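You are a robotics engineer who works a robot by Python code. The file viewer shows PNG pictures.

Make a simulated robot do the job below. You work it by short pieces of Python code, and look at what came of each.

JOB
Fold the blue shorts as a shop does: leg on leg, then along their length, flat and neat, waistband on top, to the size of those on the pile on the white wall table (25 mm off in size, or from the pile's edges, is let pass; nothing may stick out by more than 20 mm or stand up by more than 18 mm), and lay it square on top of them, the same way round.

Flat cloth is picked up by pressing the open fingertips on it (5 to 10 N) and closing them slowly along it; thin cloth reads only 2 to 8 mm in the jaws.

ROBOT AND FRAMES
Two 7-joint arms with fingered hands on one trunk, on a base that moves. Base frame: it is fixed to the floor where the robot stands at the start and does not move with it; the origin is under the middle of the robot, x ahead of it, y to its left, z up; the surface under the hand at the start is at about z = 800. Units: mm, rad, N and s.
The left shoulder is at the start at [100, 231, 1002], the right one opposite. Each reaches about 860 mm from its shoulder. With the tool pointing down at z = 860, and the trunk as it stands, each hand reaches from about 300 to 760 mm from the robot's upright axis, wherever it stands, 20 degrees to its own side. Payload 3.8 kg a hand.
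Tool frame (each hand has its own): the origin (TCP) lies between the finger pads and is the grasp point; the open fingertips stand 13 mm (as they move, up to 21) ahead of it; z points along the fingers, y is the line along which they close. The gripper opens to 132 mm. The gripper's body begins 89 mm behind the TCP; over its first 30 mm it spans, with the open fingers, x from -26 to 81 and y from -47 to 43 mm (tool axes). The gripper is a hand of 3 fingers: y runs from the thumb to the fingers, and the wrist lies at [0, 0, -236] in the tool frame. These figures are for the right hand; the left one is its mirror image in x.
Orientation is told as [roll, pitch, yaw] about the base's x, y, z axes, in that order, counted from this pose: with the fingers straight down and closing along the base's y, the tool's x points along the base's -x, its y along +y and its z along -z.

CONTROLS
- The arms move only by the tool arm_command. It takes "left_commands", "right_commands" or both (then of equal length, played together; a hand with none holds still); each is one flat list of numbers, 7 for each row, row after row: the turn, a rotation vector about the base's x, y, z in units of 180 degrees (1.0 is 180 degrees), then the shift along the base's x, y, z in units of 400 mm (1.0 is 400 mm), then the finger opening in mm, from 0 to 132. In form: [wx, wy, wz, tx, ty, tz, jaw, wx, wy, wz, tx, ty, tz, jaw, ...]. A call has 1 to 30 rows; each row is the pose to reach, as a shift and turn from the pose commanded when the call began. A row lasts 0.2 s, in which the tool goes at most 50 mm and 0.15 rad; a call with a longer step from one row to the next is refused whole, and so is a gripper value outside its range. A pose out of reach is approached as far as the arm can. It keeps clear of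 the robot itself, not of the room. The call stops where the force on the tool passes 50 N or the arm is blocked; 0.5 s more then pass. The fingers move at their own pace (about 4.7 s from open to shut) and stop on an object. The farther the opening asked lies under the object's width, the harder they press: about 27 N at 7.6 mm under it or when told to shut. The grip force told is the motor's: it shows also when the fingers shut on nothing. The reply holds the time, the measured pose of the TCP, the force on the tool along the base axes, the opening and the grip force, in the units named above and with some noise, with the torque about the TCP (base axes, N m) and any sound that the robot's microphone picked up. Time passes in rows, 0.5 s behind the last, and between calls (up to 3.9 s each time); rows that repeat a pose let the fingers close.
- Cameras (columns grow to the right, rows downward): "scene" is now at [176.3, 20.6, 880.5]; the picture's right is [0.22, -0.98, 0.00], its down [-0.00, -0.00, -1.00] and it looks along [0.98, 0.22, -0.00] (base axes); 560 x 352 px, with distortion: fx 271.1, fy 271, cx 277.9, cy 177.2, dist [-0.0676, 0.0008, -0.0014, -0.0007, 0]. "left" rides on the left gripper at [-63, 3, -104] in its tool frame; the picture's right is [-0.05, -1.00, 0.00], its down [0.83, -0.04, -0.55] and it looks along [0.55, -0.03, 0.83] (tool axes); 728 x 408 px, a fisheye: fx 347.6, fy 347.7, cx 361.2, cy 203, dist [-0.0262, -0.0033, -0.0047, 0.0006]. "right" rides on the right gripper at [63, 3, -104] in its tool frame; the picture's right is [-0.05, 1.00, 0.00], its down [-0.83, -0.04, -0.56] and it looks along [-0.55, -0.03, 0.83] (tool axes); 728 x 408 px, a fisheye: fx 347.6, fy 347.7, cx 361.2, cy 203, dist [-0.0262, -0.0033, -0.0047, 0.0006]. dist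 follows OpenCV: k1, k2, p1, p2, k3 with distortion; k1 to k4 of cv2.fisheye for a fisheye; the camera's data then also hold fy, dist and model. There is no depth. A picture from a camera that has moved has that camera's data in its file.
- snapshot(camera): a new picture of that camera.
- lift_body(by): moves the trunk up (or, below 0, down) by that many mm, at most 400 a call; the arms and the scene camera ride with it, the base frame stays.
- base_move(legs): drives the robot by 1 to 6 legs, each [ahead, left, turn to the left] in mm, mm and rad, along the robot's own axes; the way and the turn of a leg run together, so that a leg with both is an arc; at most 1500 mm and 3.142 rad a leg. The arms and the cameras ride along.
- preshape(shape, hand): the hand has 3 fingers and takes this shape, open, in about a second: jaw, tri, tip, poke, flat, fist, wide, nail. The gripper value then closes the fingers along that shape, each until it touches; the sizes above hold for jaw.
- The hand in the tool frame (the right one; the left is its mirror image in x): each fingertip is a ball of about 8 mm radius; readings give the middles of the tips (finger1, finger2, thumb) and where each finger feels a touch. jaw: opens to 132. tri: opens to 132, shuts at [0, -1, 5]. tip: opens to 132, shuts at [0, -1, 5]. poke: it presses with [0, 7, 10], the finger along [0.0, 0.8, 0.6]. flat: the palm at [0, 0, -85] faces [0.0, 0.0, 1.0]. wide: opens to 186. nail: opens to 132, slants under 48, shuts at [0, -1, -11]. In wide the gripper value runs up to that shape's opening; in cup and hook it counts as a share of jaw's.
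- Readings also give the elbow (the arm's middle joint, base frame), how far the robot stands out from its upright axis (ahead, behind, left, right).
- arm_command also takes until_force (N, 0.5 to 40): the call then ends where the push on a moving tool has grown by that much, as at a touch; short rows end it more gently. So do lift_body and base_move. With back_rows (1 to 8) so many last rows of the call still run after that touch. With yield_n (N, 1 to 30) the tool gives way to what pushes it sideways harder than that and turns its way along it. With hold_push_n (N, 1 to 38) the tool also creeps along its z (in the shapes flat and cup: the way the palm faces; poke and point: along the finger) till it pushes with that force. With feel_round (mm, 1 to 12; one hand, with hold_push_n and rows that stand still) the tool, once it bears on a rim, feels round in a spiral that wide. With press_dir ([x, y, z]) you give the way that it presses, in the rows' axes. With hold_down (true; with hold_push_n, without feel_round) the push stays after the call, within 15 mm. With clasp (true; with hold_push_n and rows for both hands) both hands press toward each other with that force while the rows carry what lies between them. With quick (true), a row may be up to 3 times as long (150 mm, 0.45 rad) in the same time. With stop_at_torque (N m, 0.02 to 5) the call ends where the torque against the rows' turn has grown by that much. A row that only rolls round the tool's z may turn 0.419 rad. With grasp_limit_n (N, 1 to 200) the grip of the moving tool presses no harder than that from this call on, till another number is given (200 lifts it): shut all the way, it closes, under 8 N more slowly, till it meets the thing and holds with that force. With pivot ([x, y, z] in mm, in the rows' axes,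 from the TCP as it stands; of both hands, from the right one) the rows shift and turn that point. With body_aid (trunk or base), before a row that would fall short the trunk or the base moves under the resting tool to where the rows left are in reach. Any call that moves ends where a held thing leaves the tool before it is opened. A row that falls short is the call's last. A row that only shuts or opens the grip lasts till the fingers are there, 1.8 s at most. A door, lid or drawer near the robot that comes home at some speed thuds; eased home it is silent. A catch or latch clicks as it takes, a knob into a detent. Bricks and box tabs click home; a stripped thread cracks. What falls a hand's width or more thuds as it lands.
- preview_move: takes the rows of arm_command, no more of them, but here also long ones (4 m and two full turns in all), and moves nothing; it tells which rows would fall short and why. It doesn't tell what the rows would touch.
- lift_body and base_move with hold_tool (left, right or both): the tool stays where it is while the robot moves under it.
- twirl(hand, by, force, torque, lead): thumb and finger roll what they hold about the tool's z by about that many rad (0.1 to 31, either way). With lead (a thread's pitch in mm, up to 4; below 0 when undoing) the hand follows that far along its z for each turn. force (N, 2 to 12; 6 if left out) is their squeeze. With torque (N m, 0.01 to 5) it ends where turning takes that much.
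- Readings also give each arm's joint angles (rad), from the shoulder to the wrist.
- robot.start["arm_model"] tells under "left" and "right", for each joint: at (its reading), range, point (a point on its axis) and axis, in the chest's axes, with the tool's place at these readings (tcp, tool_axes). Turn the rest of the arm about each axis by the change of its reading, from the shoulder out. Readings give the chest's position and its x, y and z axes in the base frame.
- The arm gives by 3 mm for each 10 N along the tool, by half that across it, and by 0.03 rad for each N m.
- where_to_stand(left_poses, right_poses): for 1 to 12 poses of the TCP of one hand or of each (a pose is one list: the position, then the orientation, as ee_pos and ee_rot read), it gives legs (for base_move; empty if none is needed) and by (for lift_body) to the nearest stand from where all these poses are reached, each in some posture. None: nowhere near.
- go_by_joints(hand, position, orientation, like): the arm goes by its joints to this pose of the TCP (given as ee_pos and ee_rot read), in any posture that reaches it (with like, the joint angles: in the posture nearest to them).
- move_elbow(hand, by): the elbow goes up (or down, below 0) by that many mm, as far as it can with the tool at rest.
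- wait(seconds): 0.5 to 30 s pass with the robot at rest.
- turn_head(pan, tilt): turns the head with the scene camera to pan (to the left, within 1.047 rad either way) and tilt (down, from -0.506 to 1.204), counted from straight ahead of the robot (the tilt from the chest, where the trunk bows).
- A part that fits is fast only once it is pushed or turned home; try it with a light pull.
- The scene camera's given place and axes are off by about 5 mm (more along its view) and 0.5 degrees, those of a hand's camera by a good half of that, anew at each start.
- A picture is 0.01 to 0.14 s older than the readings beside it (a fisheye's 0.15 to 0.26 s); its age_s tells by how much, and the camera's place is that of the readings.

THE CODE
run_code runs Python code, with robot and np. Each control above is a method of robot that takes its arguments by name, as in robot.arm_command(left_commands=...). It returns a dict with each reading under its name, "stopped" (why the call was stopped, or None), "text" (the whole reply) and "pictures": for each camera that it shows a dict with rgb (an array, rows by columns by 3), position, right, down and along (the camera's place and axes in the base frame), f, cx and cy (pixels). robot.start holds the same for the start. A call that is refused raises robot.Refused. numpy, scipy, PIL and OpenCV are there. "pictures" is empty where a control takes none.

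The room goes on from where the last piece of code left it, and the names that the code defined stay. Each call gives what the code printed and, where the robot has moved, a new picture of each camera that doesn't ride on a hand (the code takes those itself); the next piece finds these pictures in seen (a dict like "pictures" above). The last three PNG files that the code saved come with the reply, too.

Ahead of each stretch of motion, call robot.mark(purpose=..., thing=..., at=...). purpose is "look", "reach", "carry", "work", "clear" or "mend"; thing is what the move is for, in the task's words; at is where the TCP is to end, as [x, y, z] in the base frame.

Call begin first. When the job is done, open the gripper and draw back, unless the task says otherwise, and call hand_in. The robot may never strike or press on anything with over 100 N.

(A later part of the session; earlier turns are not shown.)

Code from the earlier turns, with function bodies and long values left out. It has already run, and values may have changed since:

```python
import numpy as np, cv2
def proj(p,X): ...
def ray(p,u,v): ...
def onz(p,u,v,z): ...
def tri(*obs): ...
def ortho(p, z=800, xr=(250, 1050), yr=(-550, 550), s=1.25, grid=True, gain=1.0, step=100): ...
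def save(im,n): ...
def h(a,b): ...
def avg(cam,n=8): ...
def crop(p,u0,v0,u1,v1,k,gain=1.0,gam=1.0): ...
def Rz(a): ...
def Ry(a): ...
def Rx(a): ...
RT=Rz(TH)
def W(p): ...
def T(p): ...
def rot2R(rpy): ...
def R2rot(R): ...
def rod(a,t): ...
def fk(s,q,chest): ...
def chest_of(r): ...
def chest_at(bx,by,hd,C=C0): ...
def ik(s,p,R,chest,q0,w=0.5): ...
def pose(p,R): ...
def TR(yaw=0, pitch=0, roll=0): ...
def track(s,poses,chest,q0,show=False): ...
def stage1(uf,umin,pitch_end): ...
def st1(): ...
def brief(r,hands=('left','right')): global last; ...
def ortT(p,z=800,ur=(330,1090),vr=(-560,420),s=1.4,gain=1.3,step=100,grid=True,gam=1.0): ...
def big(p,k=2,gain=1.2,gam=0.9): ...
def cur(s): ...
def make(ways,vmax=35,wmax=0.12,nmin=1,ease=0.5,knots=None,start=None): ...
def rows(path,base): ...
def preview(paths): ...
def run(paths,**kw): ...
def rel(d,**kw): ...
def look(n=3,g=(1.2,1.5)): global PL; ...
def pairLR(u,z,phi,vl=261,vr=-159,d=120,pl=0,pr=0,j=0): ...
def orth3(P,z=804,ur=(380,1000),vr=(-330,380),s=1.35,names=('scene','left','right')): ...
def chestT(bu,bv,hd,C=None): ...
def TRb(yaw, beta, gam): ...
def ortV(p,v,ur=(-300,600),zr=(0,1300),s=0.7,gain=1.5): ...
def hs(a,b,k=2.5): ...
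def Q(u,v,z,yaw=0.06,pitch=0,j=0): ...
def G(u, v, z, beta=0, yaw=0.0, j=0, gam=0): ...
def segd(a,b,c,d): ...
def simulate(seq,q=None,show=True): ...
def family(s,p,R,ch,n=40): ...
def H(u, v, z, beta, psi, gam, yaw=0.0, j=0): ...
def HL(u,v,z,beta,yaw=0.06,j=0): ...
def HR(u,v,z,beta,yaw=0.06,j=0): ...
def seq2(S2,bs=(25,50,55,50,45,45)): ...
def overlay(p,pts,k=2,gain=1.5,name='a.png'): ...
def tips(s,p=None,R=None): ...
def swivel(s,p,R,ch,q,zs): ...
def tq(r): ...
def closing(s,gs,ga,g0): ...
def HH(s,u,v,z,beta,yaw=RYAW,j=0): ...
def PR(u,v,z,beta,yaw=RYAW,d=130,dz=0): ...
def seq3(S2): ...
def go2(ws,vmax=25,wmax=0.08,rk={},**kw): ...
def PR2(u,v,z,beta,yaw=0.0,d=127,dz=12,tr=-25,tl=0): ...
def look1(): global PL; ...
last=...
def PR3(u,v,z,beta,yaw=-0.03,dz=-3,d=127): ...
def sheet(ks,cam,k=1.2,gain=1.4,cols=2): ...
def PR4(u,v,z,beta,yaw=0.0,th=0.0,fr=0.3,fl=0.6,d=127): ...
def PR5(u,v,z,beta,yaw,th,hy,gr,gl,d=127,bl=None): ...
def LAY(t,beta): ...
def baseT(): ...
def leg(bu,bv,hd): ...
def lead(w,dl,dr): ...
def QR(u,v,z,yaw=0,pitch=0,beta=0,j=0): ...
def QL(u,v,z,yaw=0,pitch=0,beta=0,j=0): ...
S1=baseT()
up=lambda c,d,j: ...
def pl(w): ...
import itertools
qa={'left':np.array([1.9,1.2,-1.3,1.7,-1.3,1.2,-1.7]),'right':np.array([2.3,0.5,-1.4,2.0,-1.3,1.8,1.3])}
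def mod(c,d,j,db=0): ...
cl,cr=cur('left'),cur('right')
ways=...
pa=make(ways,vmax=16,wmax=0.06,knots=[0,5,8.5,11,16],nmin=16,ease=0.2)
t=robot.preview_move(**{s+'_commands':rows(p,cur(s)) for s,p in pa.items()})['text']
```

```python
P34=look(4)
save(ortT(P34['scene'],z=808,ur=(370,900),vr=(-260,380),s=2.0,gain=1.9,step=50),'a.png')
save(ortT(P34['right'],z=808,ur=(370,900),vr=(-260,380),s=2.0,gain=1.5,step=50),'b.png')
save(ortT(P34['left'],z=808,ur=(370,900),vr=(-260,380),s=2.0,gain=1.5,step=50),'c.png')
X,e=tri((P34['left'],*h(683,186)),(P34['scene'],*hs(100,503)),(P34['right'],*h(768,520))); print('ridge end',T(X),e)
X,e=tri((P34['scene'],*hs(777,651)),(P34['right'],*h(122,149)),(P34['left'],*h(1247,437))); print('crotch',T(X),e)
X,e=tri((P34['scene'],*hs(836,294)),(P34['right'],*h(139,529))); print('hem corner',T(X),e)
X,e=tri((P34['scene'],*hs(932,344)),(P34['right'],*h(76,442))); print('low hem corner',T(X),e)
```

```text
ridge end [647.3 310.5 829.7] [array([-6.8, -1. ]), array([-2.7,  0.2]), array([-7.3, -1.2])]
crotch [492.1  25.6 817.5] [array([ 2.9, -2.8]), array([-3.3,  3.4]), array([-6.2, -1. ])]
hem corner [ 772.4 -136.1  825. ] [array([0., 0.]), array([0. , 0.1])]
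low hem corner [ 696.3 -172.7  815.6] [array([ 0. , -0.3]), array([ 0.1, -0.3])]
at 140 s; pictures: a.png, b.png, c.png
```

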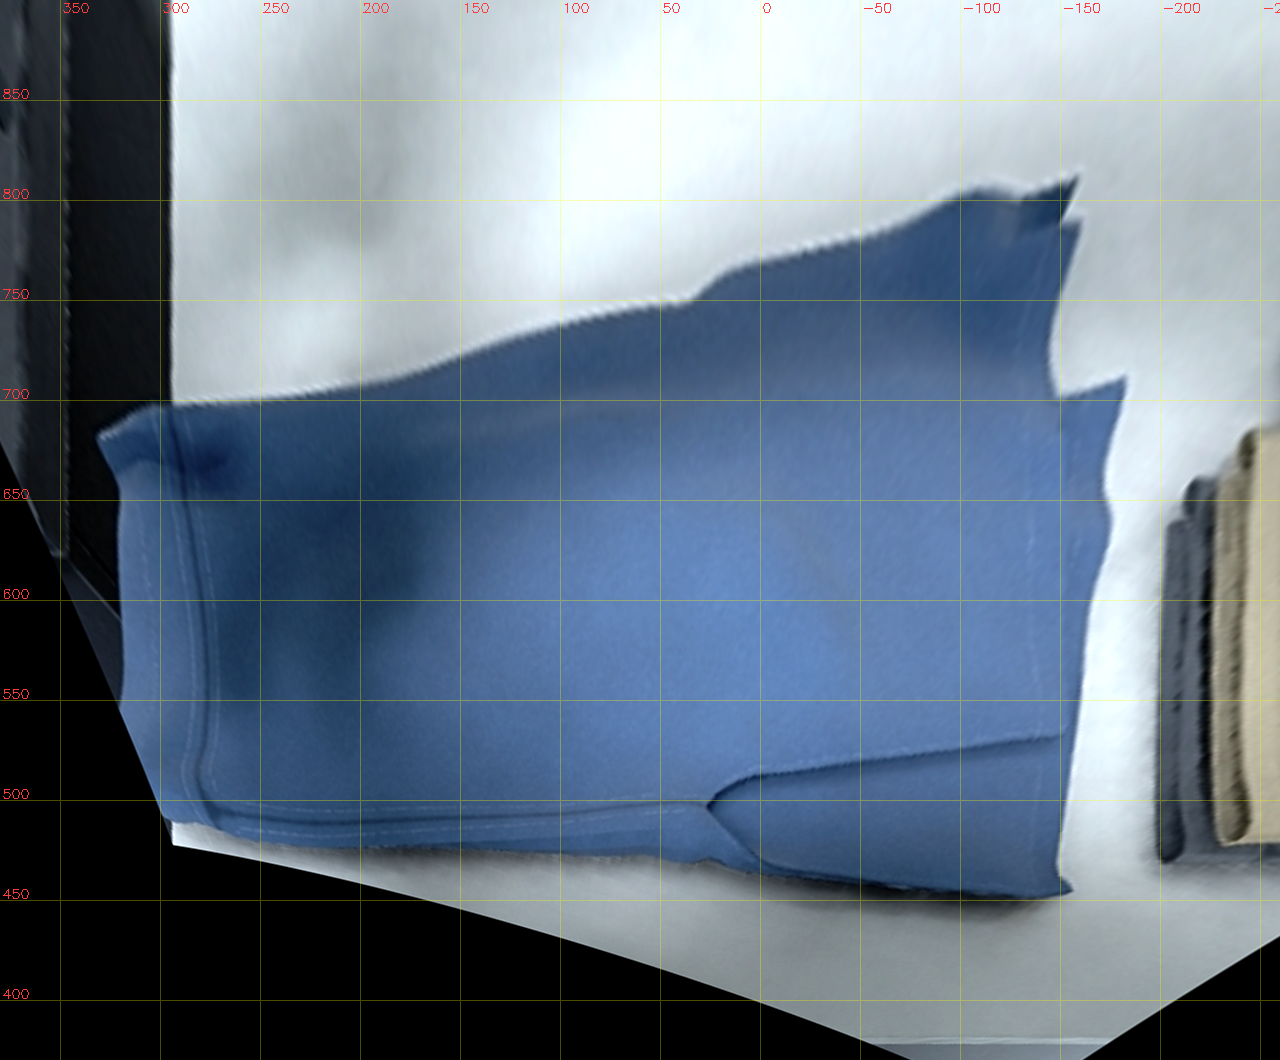

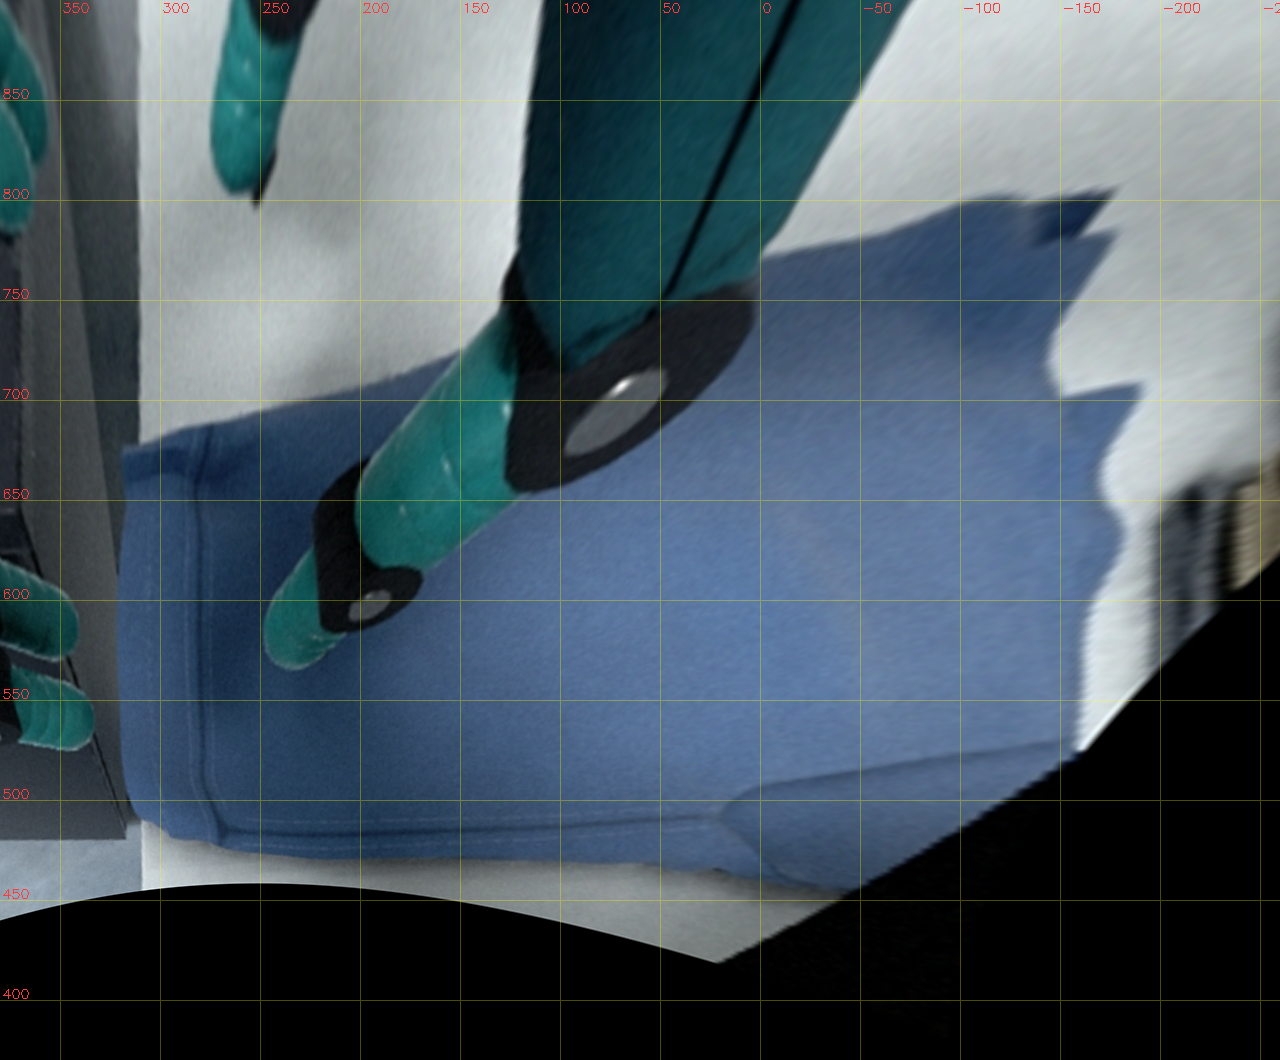

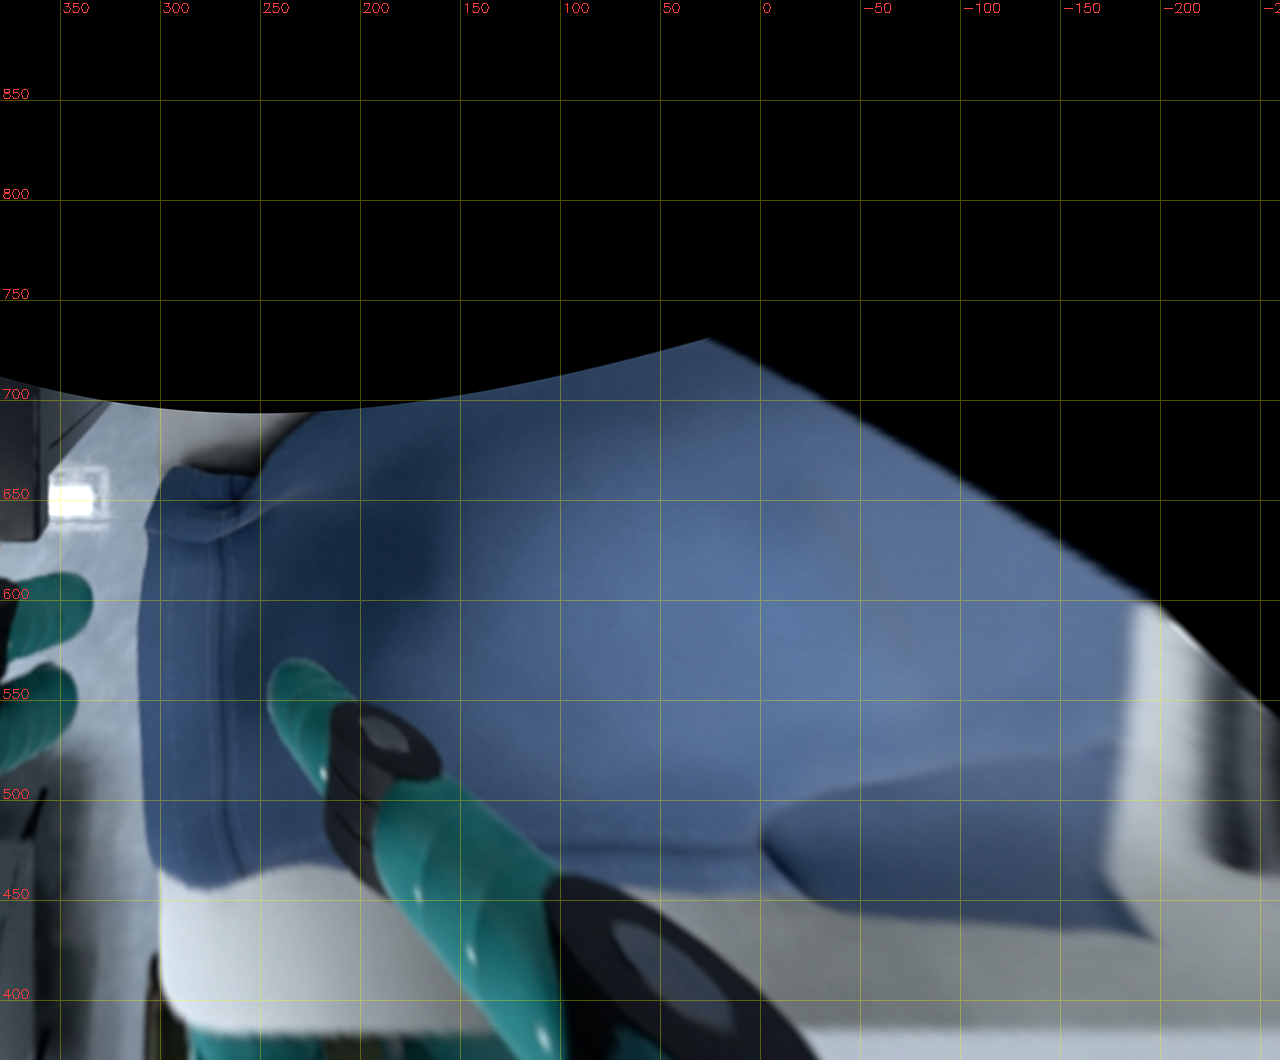

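```python
Pz={c:avg(c,12) for c in ['left','right','scene']}
save(crop(Pz['left'],320,10,500,130,7,1.9,0.9),'a.png')
save(np.hstack([crop(Pz['scene'],25,170,115,240,7,2.2,0.9),crop(Pz['scene'],300,100,390,170,7,2.2,0.9)]),'b.png')
save(np.hstack([crop(Pz['right'],20,200,110,290,7,1.6,0.9),crop(Pz['right'],310,200,400,290,7,1.6,0.9)]),'c.png')
```

```text
at 140 s; pictures: a.png, b.png, c.png
```

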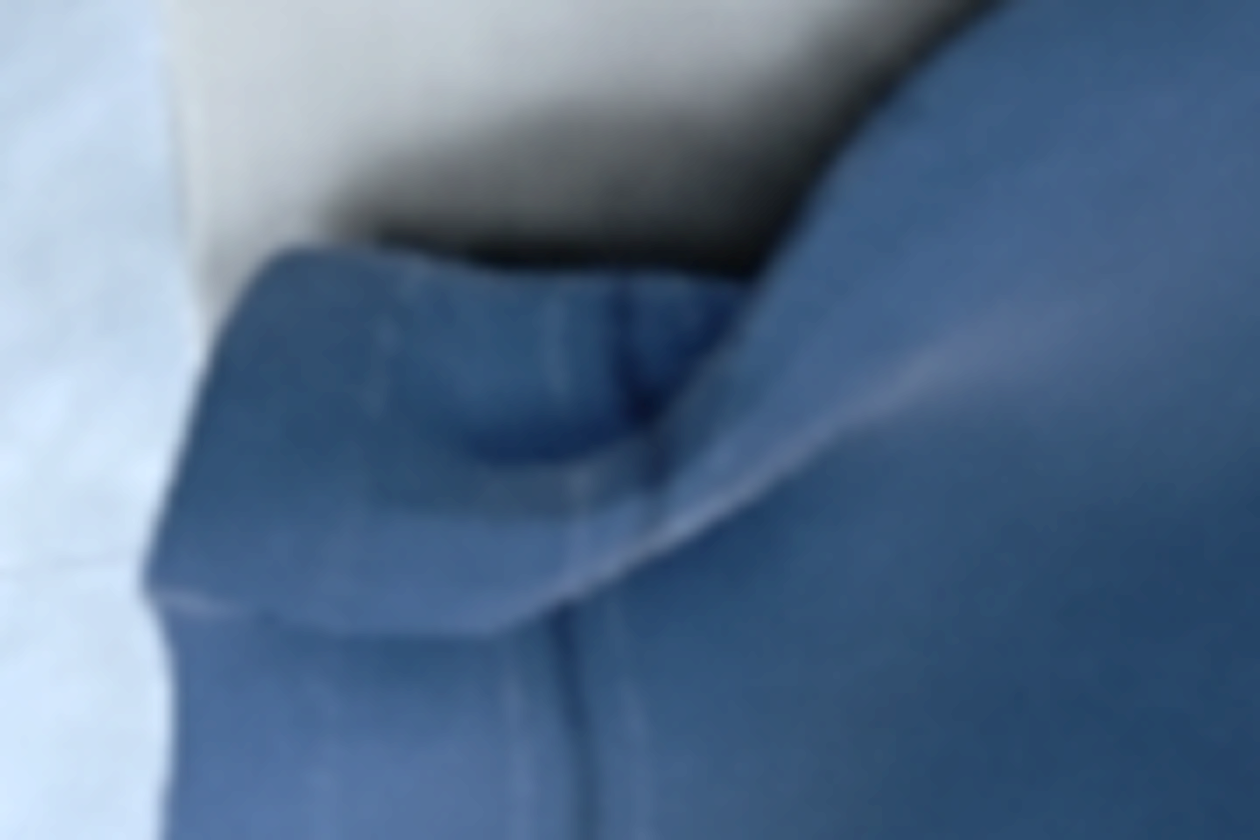

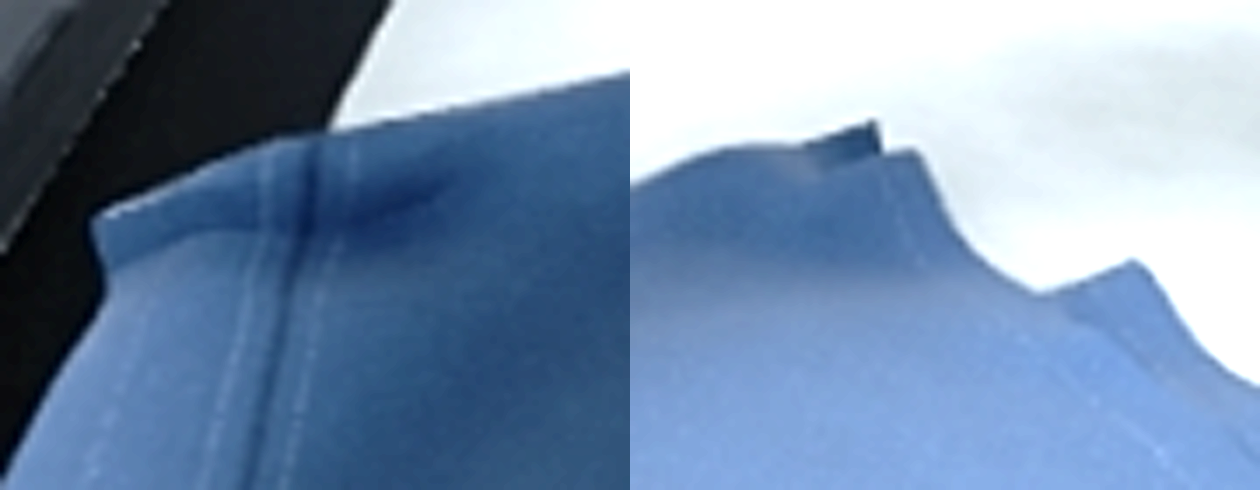

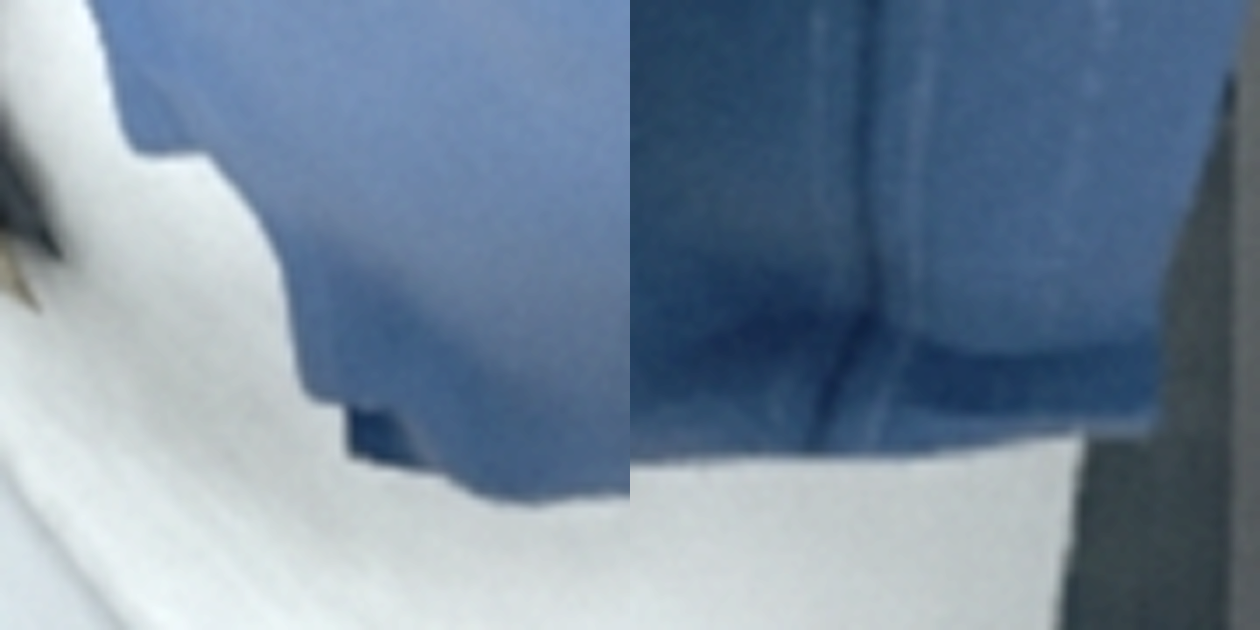

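```python
def sheet2(items,k=0.95,gain=1.6,cols=2):
    ims=[]
    for n,cam in items:
        im=np.array(big(globals()[n][cam],k,gain)).copy(); cv2.putText(im,n+cam,(5,20),0,0.7,(255,0,0),2); ims.append(im)
    return np.vstack([np.hstack(ims[i:i+cols]) for i in range(0,len(ims),cols)])
save(sheet2([('P2','left'),('P3','left'),('P4','left'),('P5','left'),('P6','left'),('P9','left')]),'a.png')
save(sheet2([('P10','left'),('P11','left'),('P12','left'),('P13','left'),('P14','left'),('P17','left')]),'b.png')
save(sheet2([('P3','right'),('P4','right'),('P5','right'),('P9','right'),('P10','right'),('P11','right')]),'c.png')
```

```text
at 140 s; pictures: a.png, b.png, c.png
```

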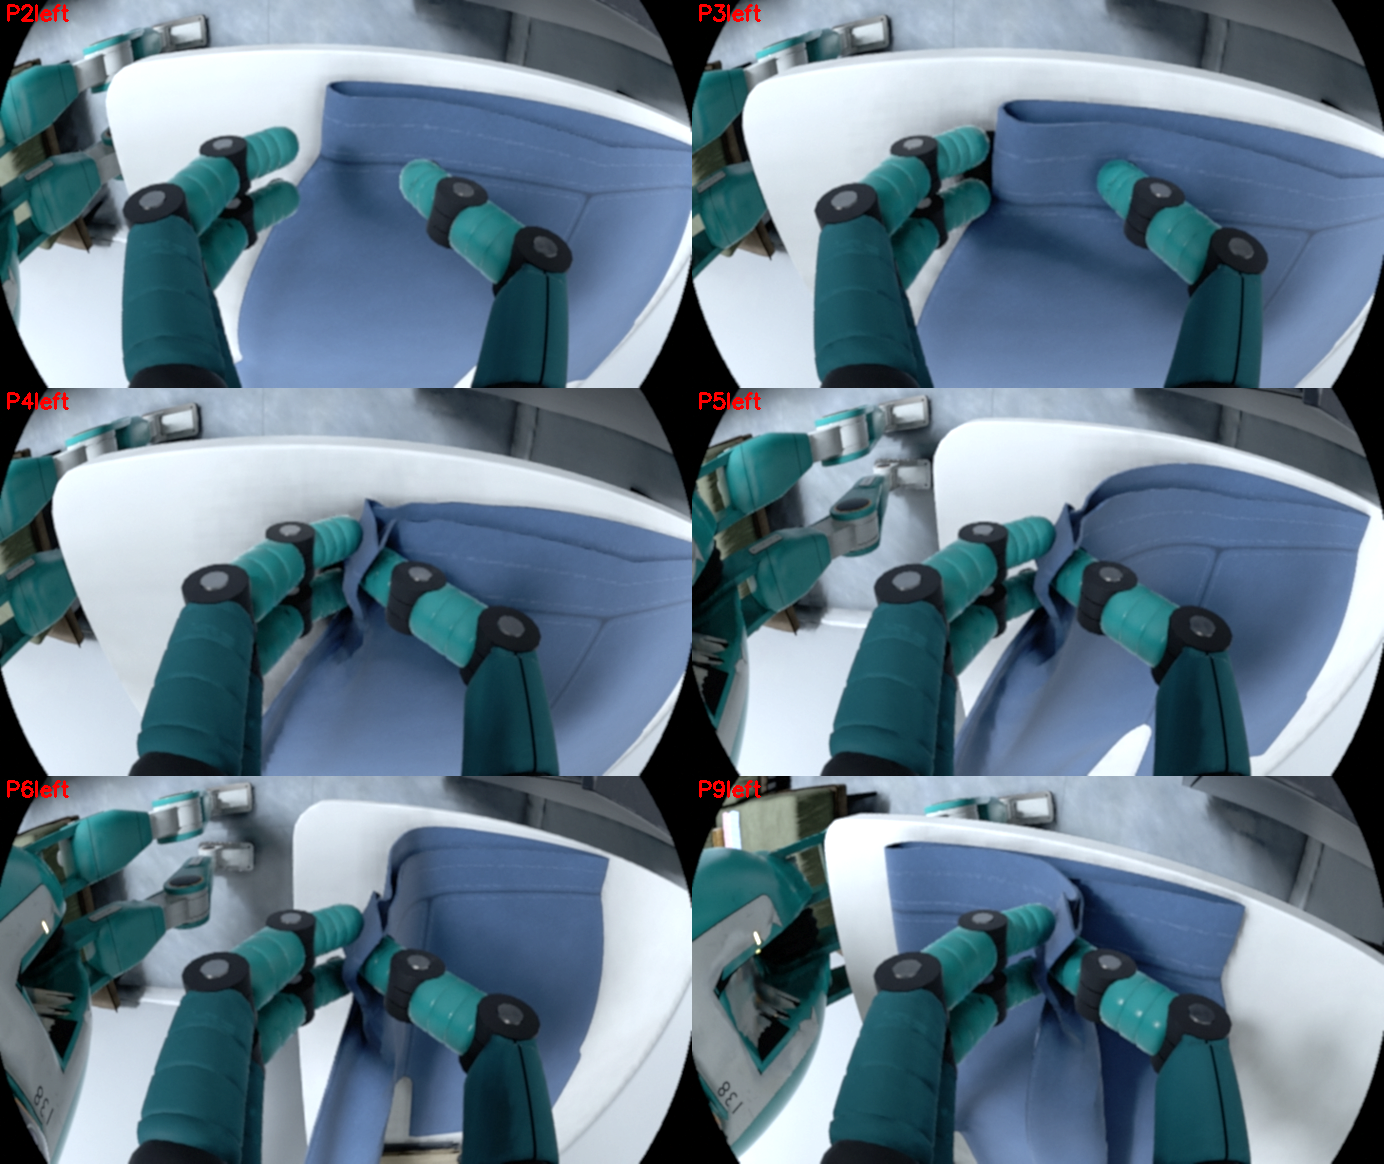

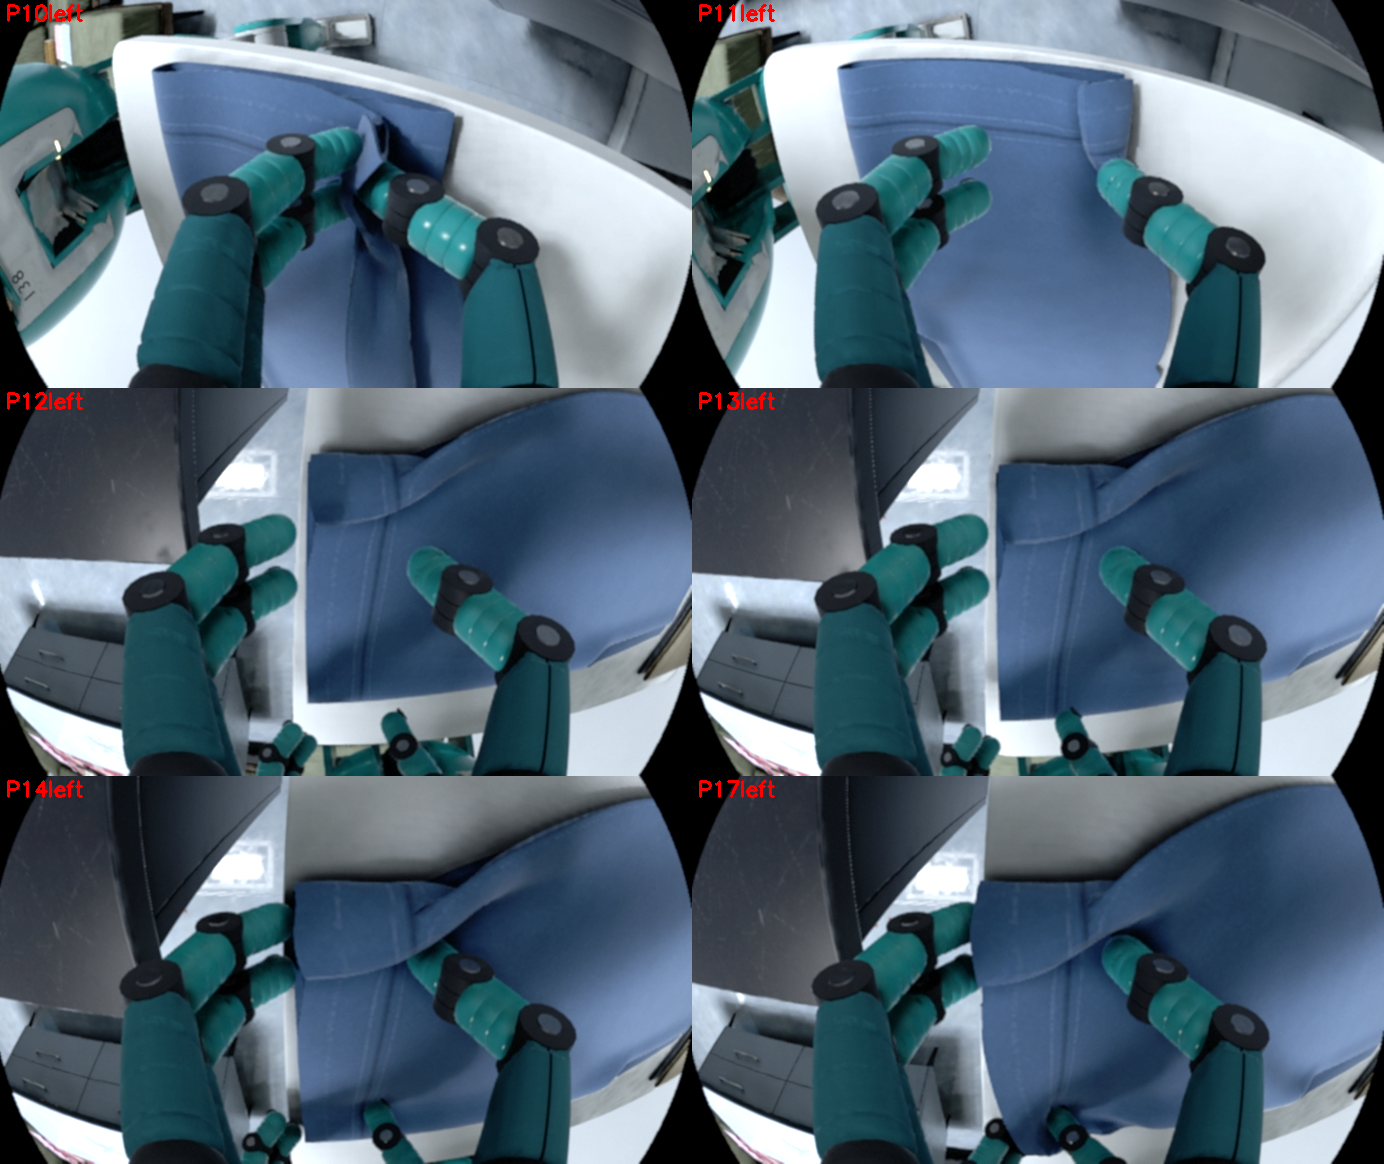

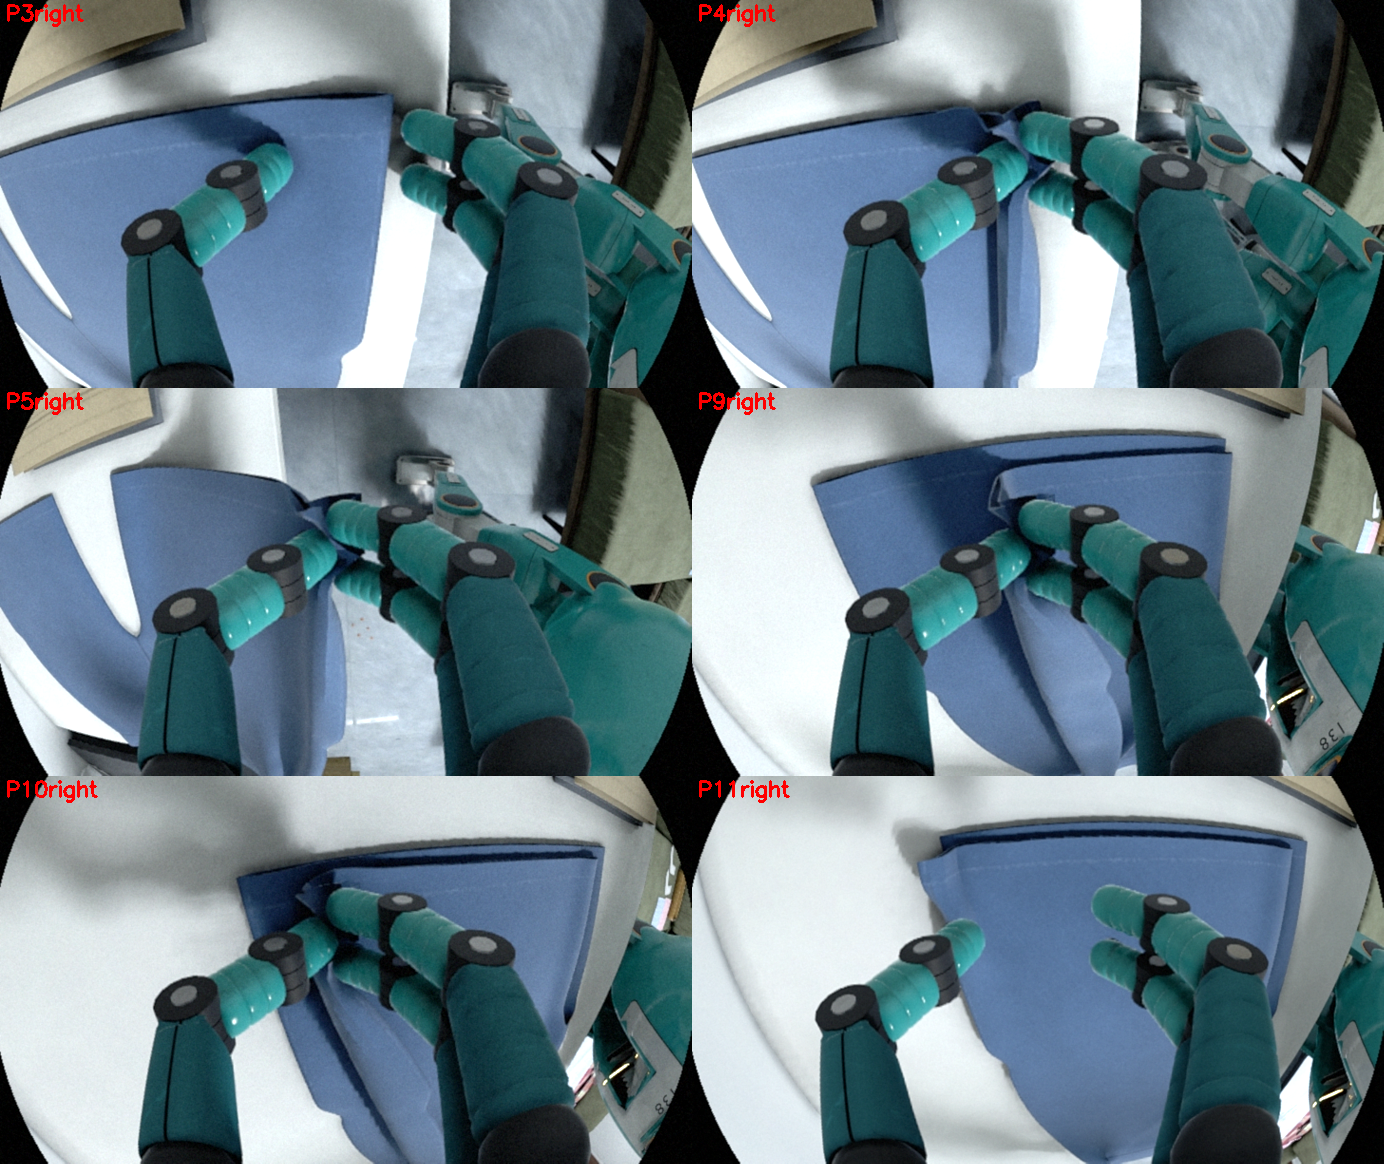

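```python
ways={'left':[QL(612,280,890,1.0,6,0,45),QL(592,270,848,0.42,8,0,45),QL(598,271,836,0.35,8,0,45),QL(629,273,833,0.35,8,0,45)],
      'right':[QR(492,285,925,-0.7,-3,0,45),QR(482,268,930,0.1,-3,0,45),QR(480,263,930,0.25,-3,0,45),QR(480,258,930,0.45,-3,0,45)]}
pa=make(ways,vmax=16,wmax=0.14,knots=[0,6,12,14,18],ease=0.25); preview(pa)
t=robot.preview_move(**{s+'_commands':rows(p,cur(s)) for s,p in pa.items()})['text']
if 'every row is in reach' in t:
    robot.mark(purpose='work',thing='blue shorts',at=[float(x) for x in pa['left'][-1][0]])
    r=run(pa); tq(r); P35=look1()
```

```text
22 rows; every row is in reach
left fingertips at the last pose, as now bent (base frame): [[620.0, 354.0, 823.0], [608.0, 375.0, 823.0], [560.0, 337.0, 832.0]]
right fingertips at the last pose, as now bent (base frame): [[425.0, 291.0, 923.0], [411.0, 310.0, 922.0], [469.0, 334.0, 928.0]]
t 145.3 stopped None
  left T [627.7 273.  833.2] z_ax [-0.13, -0.05, -0.99] y_ax [0.93, 0.34, -0.14] F [-0.5  0.4 -0.2] gap 43.2 grip 0.0 elb [ 489.5  504.6 1179.1]
     q [1.66, 0.87, -1.64, 1.56, -1.38, 1.21, -1.82] tips [[-11.3, 30.6, 5.7], [12.5, 29.6, 4.9], [-0.1, -30.5, 4.4]]
  right T [479.9 257.8 930.2] z_ax [0.05, 0.03, -1.0] y_ax [-0.9, -0.43, -0.05] F [ 0.8  0.1 -0.5] gap 43.2 grip 0.1 elb [ 478.8   -9.2 1313.1]
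     q [2.26, 0.29, -1.78, 1.73, -1.21, 1.0, 1.3] tips [[12.5, 30.3, 6.0], [-12.1, 32.0, 6.4], [0.1, -30.8, 3.6]]
  base T [153.1 135.6] 0.009 chest [ 151.9  132.5 1165.8] pitch 0.22 out [560.0, 280.0, 450.0, 310.0] trunk [-461.0, 21.0]
   ["left joints allow a turn about the tool's z of: [1.047, -5.236]", "right joints allow a turn about the tool's z of: [2.793, -4.363]"]
left tool F [ 0.5 -0.3  0.2] tool M (Ncm) [ 1.  -6.5 -1.1] tip bottoms z [815.4, 816.2, 825.0]
right tool F [ 0.3 -0.8  0.5] tool M (Ncm) [-12.5  -4.6  -0.7] tip bottoms z [914.5, 914.1, 920.3]
at 145 s; pictures: scene, a.png, b.png, c.png
```

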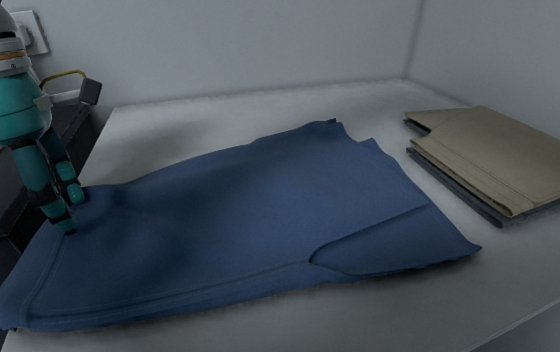

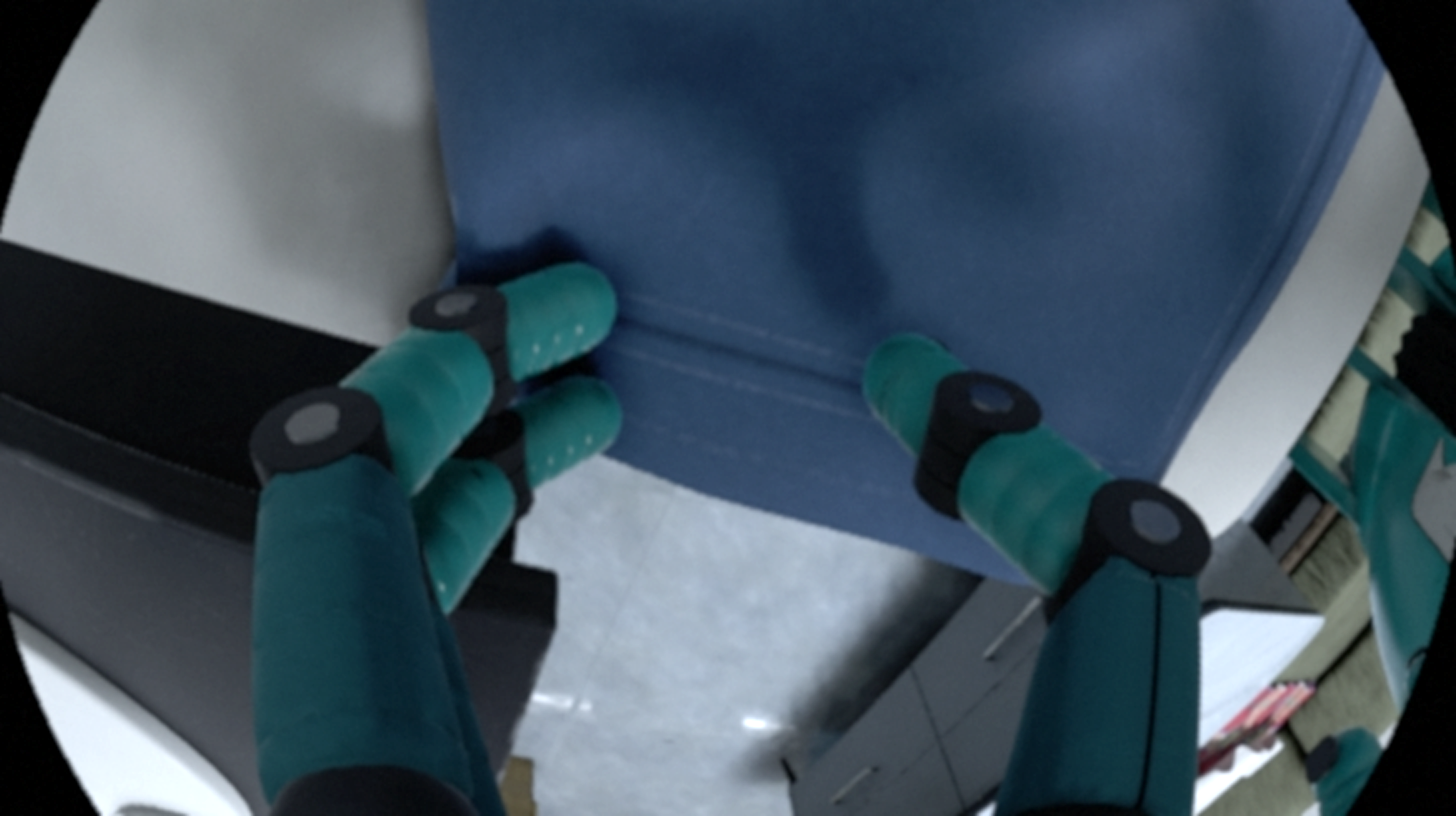

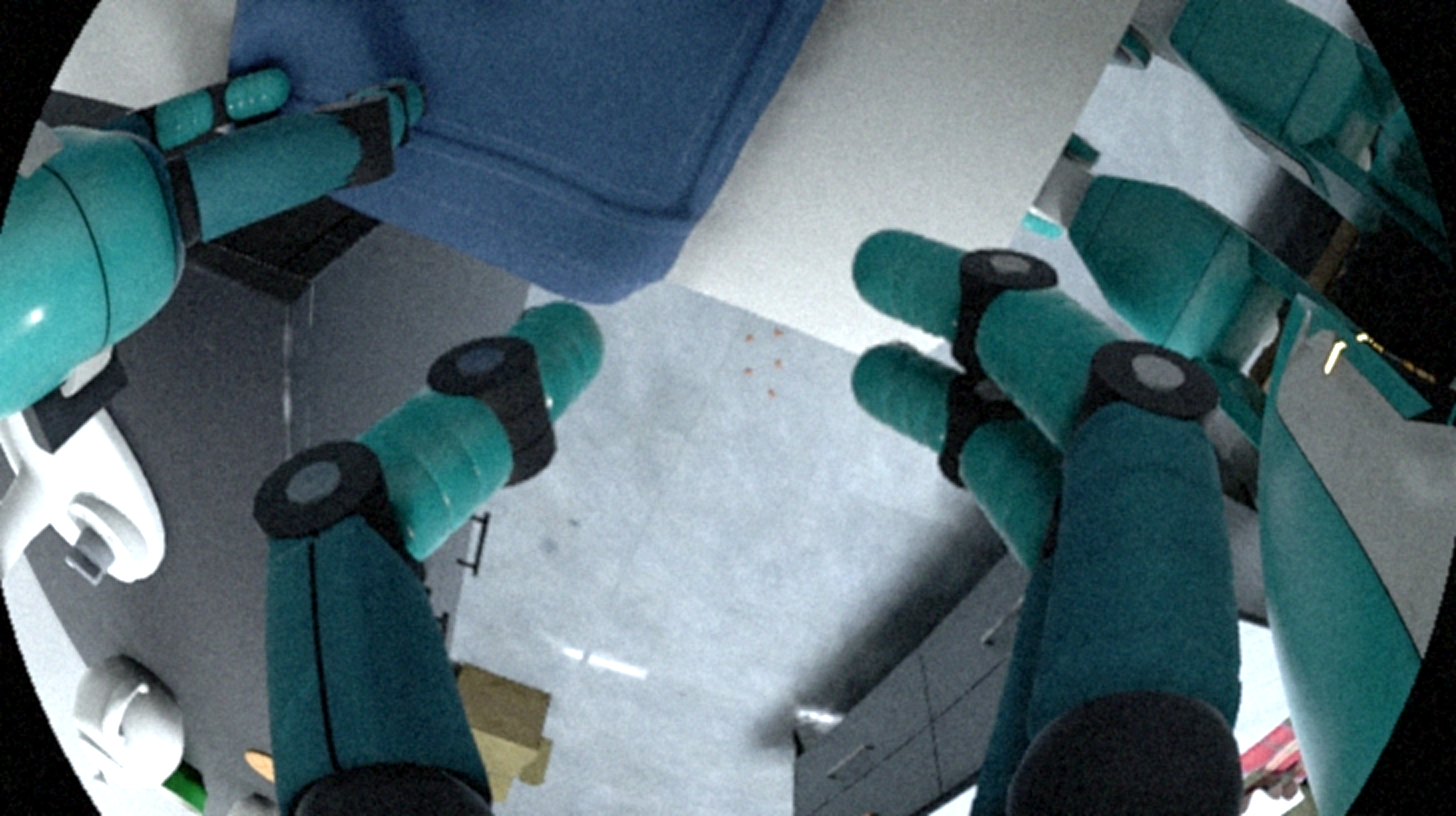

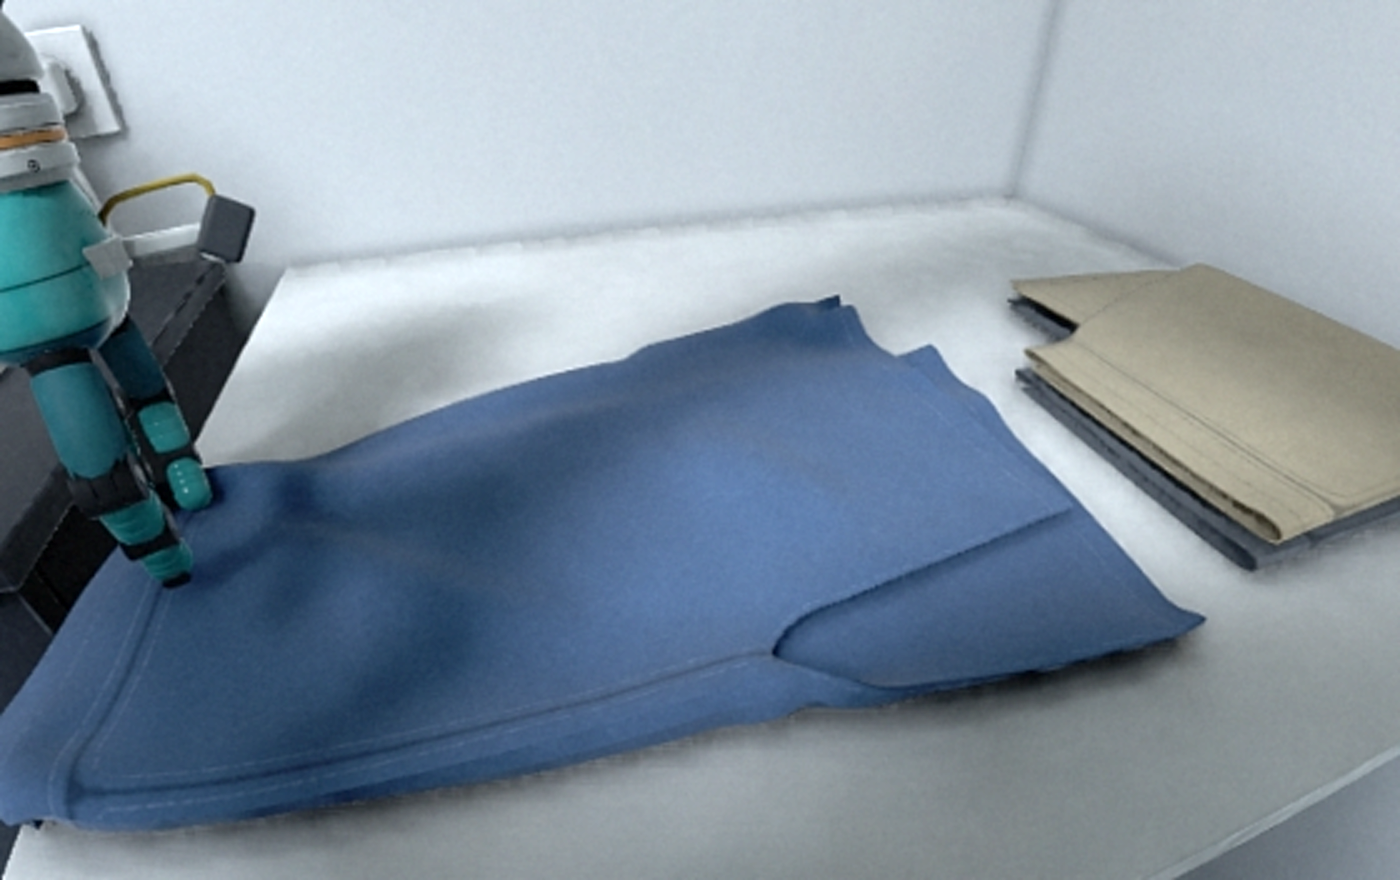

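```python
r=rel({'left':[(0,0,-4,45),(0,0,-7,45)]+[(0,0,-8,45)]*10},hold_push_n=12); tq(r)
Pp=look1(); save(big(Pp['left'],2,1.6),'d.png')
r=rel({'left':[(0,0,6,45),(0,-2,20,45),(2,-6,45,45),(6,-10,70,45),(10,-12,85,45)]})
P36=look1()
```

```text
t 147.9 stopped None
  left T [628.1 272.6 823.7] z_ax [-0.11, -0.05, -0.99] y_ax [0.93, 0.34, -0.12] F [-2.7  1.6 12.5] gap 43.2 grip 0.1 elb [ 489.5  503.5 1174.1]
     q [1.64, 0.86, -1.65, 1.56, -1.4, 1.18, -1.81] tips [[-11.3, 30.6, 5.7], [12.2, 31.1, 4.6], [-0.1, -30.5, 4.4]]
  right T [479.1 257.6 930.8] z_ax [0.05, 0.02, -1.0] y_ax [-0.9, -0.43, -0.05] F [ 0.7  0.2 -0.1] gap 43.2 grip 0.1 elb [ 478.8   -9.2 1313.1]
     q [2.26, 0.29, -1.78, 1.73, -1.21, 1.0, 1.3] tips [[12.5, 30.3, 6.0], [-12.1, 32.0, 6.4], [0.1, -30.8, 3.6]]
  base T [153.1 135.7] 0.009 chest [ 150.8  132.2 1165.9] pitch 0.219 out [560.0, 280.0, 450.0, 310.0] trunk [-461.0, 21.0]
   ['left_mean force: [-1.97, 1.82, 13.25]', 'right_mean force: [0.78, 0.18, -0.14]', "left joints allow a turn about the tool's z of: [1.047, -5.236]"]
left tool F [  2.3  -3.5 -12.2] tool M (Ncm) [-33.1  -6.8  -7. ] tip bottoms z [806.4, 807.3, 815.0]
right tool F [ 0.1 -0.7  0.1] tool M (Ncm) [-12.5  -0.9   0.1] tip bottoms z [915.1, 914.7, 920.9]
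t 149.5 stopped None
  left T [637.1 260.7 903.4] z_ax [-0.13, -0.05, -0.99] y_ax [0.93, 0.34, -0.14] F [-0.2  0.6 -0.4] gap 44.4 grip 0.0 elb [ 488.9  500.7 1211. ]
     q [1.75, 0.89, -1.57, 1.56, -1.3, 1.33, -1.82] tips [[-12.1, 30.6, 5.1], [12.2, 31.1, 4.6], [-0.1, -30.5, 4.4]]
  right T [480.4 258.2 930.3] z_ax [0.05, 0.02, -1.0] y_ax [-0.9, -0.43, -0.05] F [ 0.6  0.5 -0.5] gap 43.2 grip 0.1 elb [ 478.9   -8.1 1313. ]
     q [2.26, 0.29, -1.78, 1.73, -1.21, 1.0, 1.3] tips [[12.5, 30.3, 6.0], [-12.1, 32.0, 6.4], [0.1, -30.8, 3.6]]
  base T [153.1 135.7] 0.009 chest [ 152.   132.5 1165.6] pitch 0.22 out [570.0, 280.0, 440.0, 310.0] trunk [-461.0, 21.0]
   ["left joints allow a turn about the tool's z of: [1.222, -5.236]"]
at 150 s; pictures: scene, a.png, b.png, c.png
```

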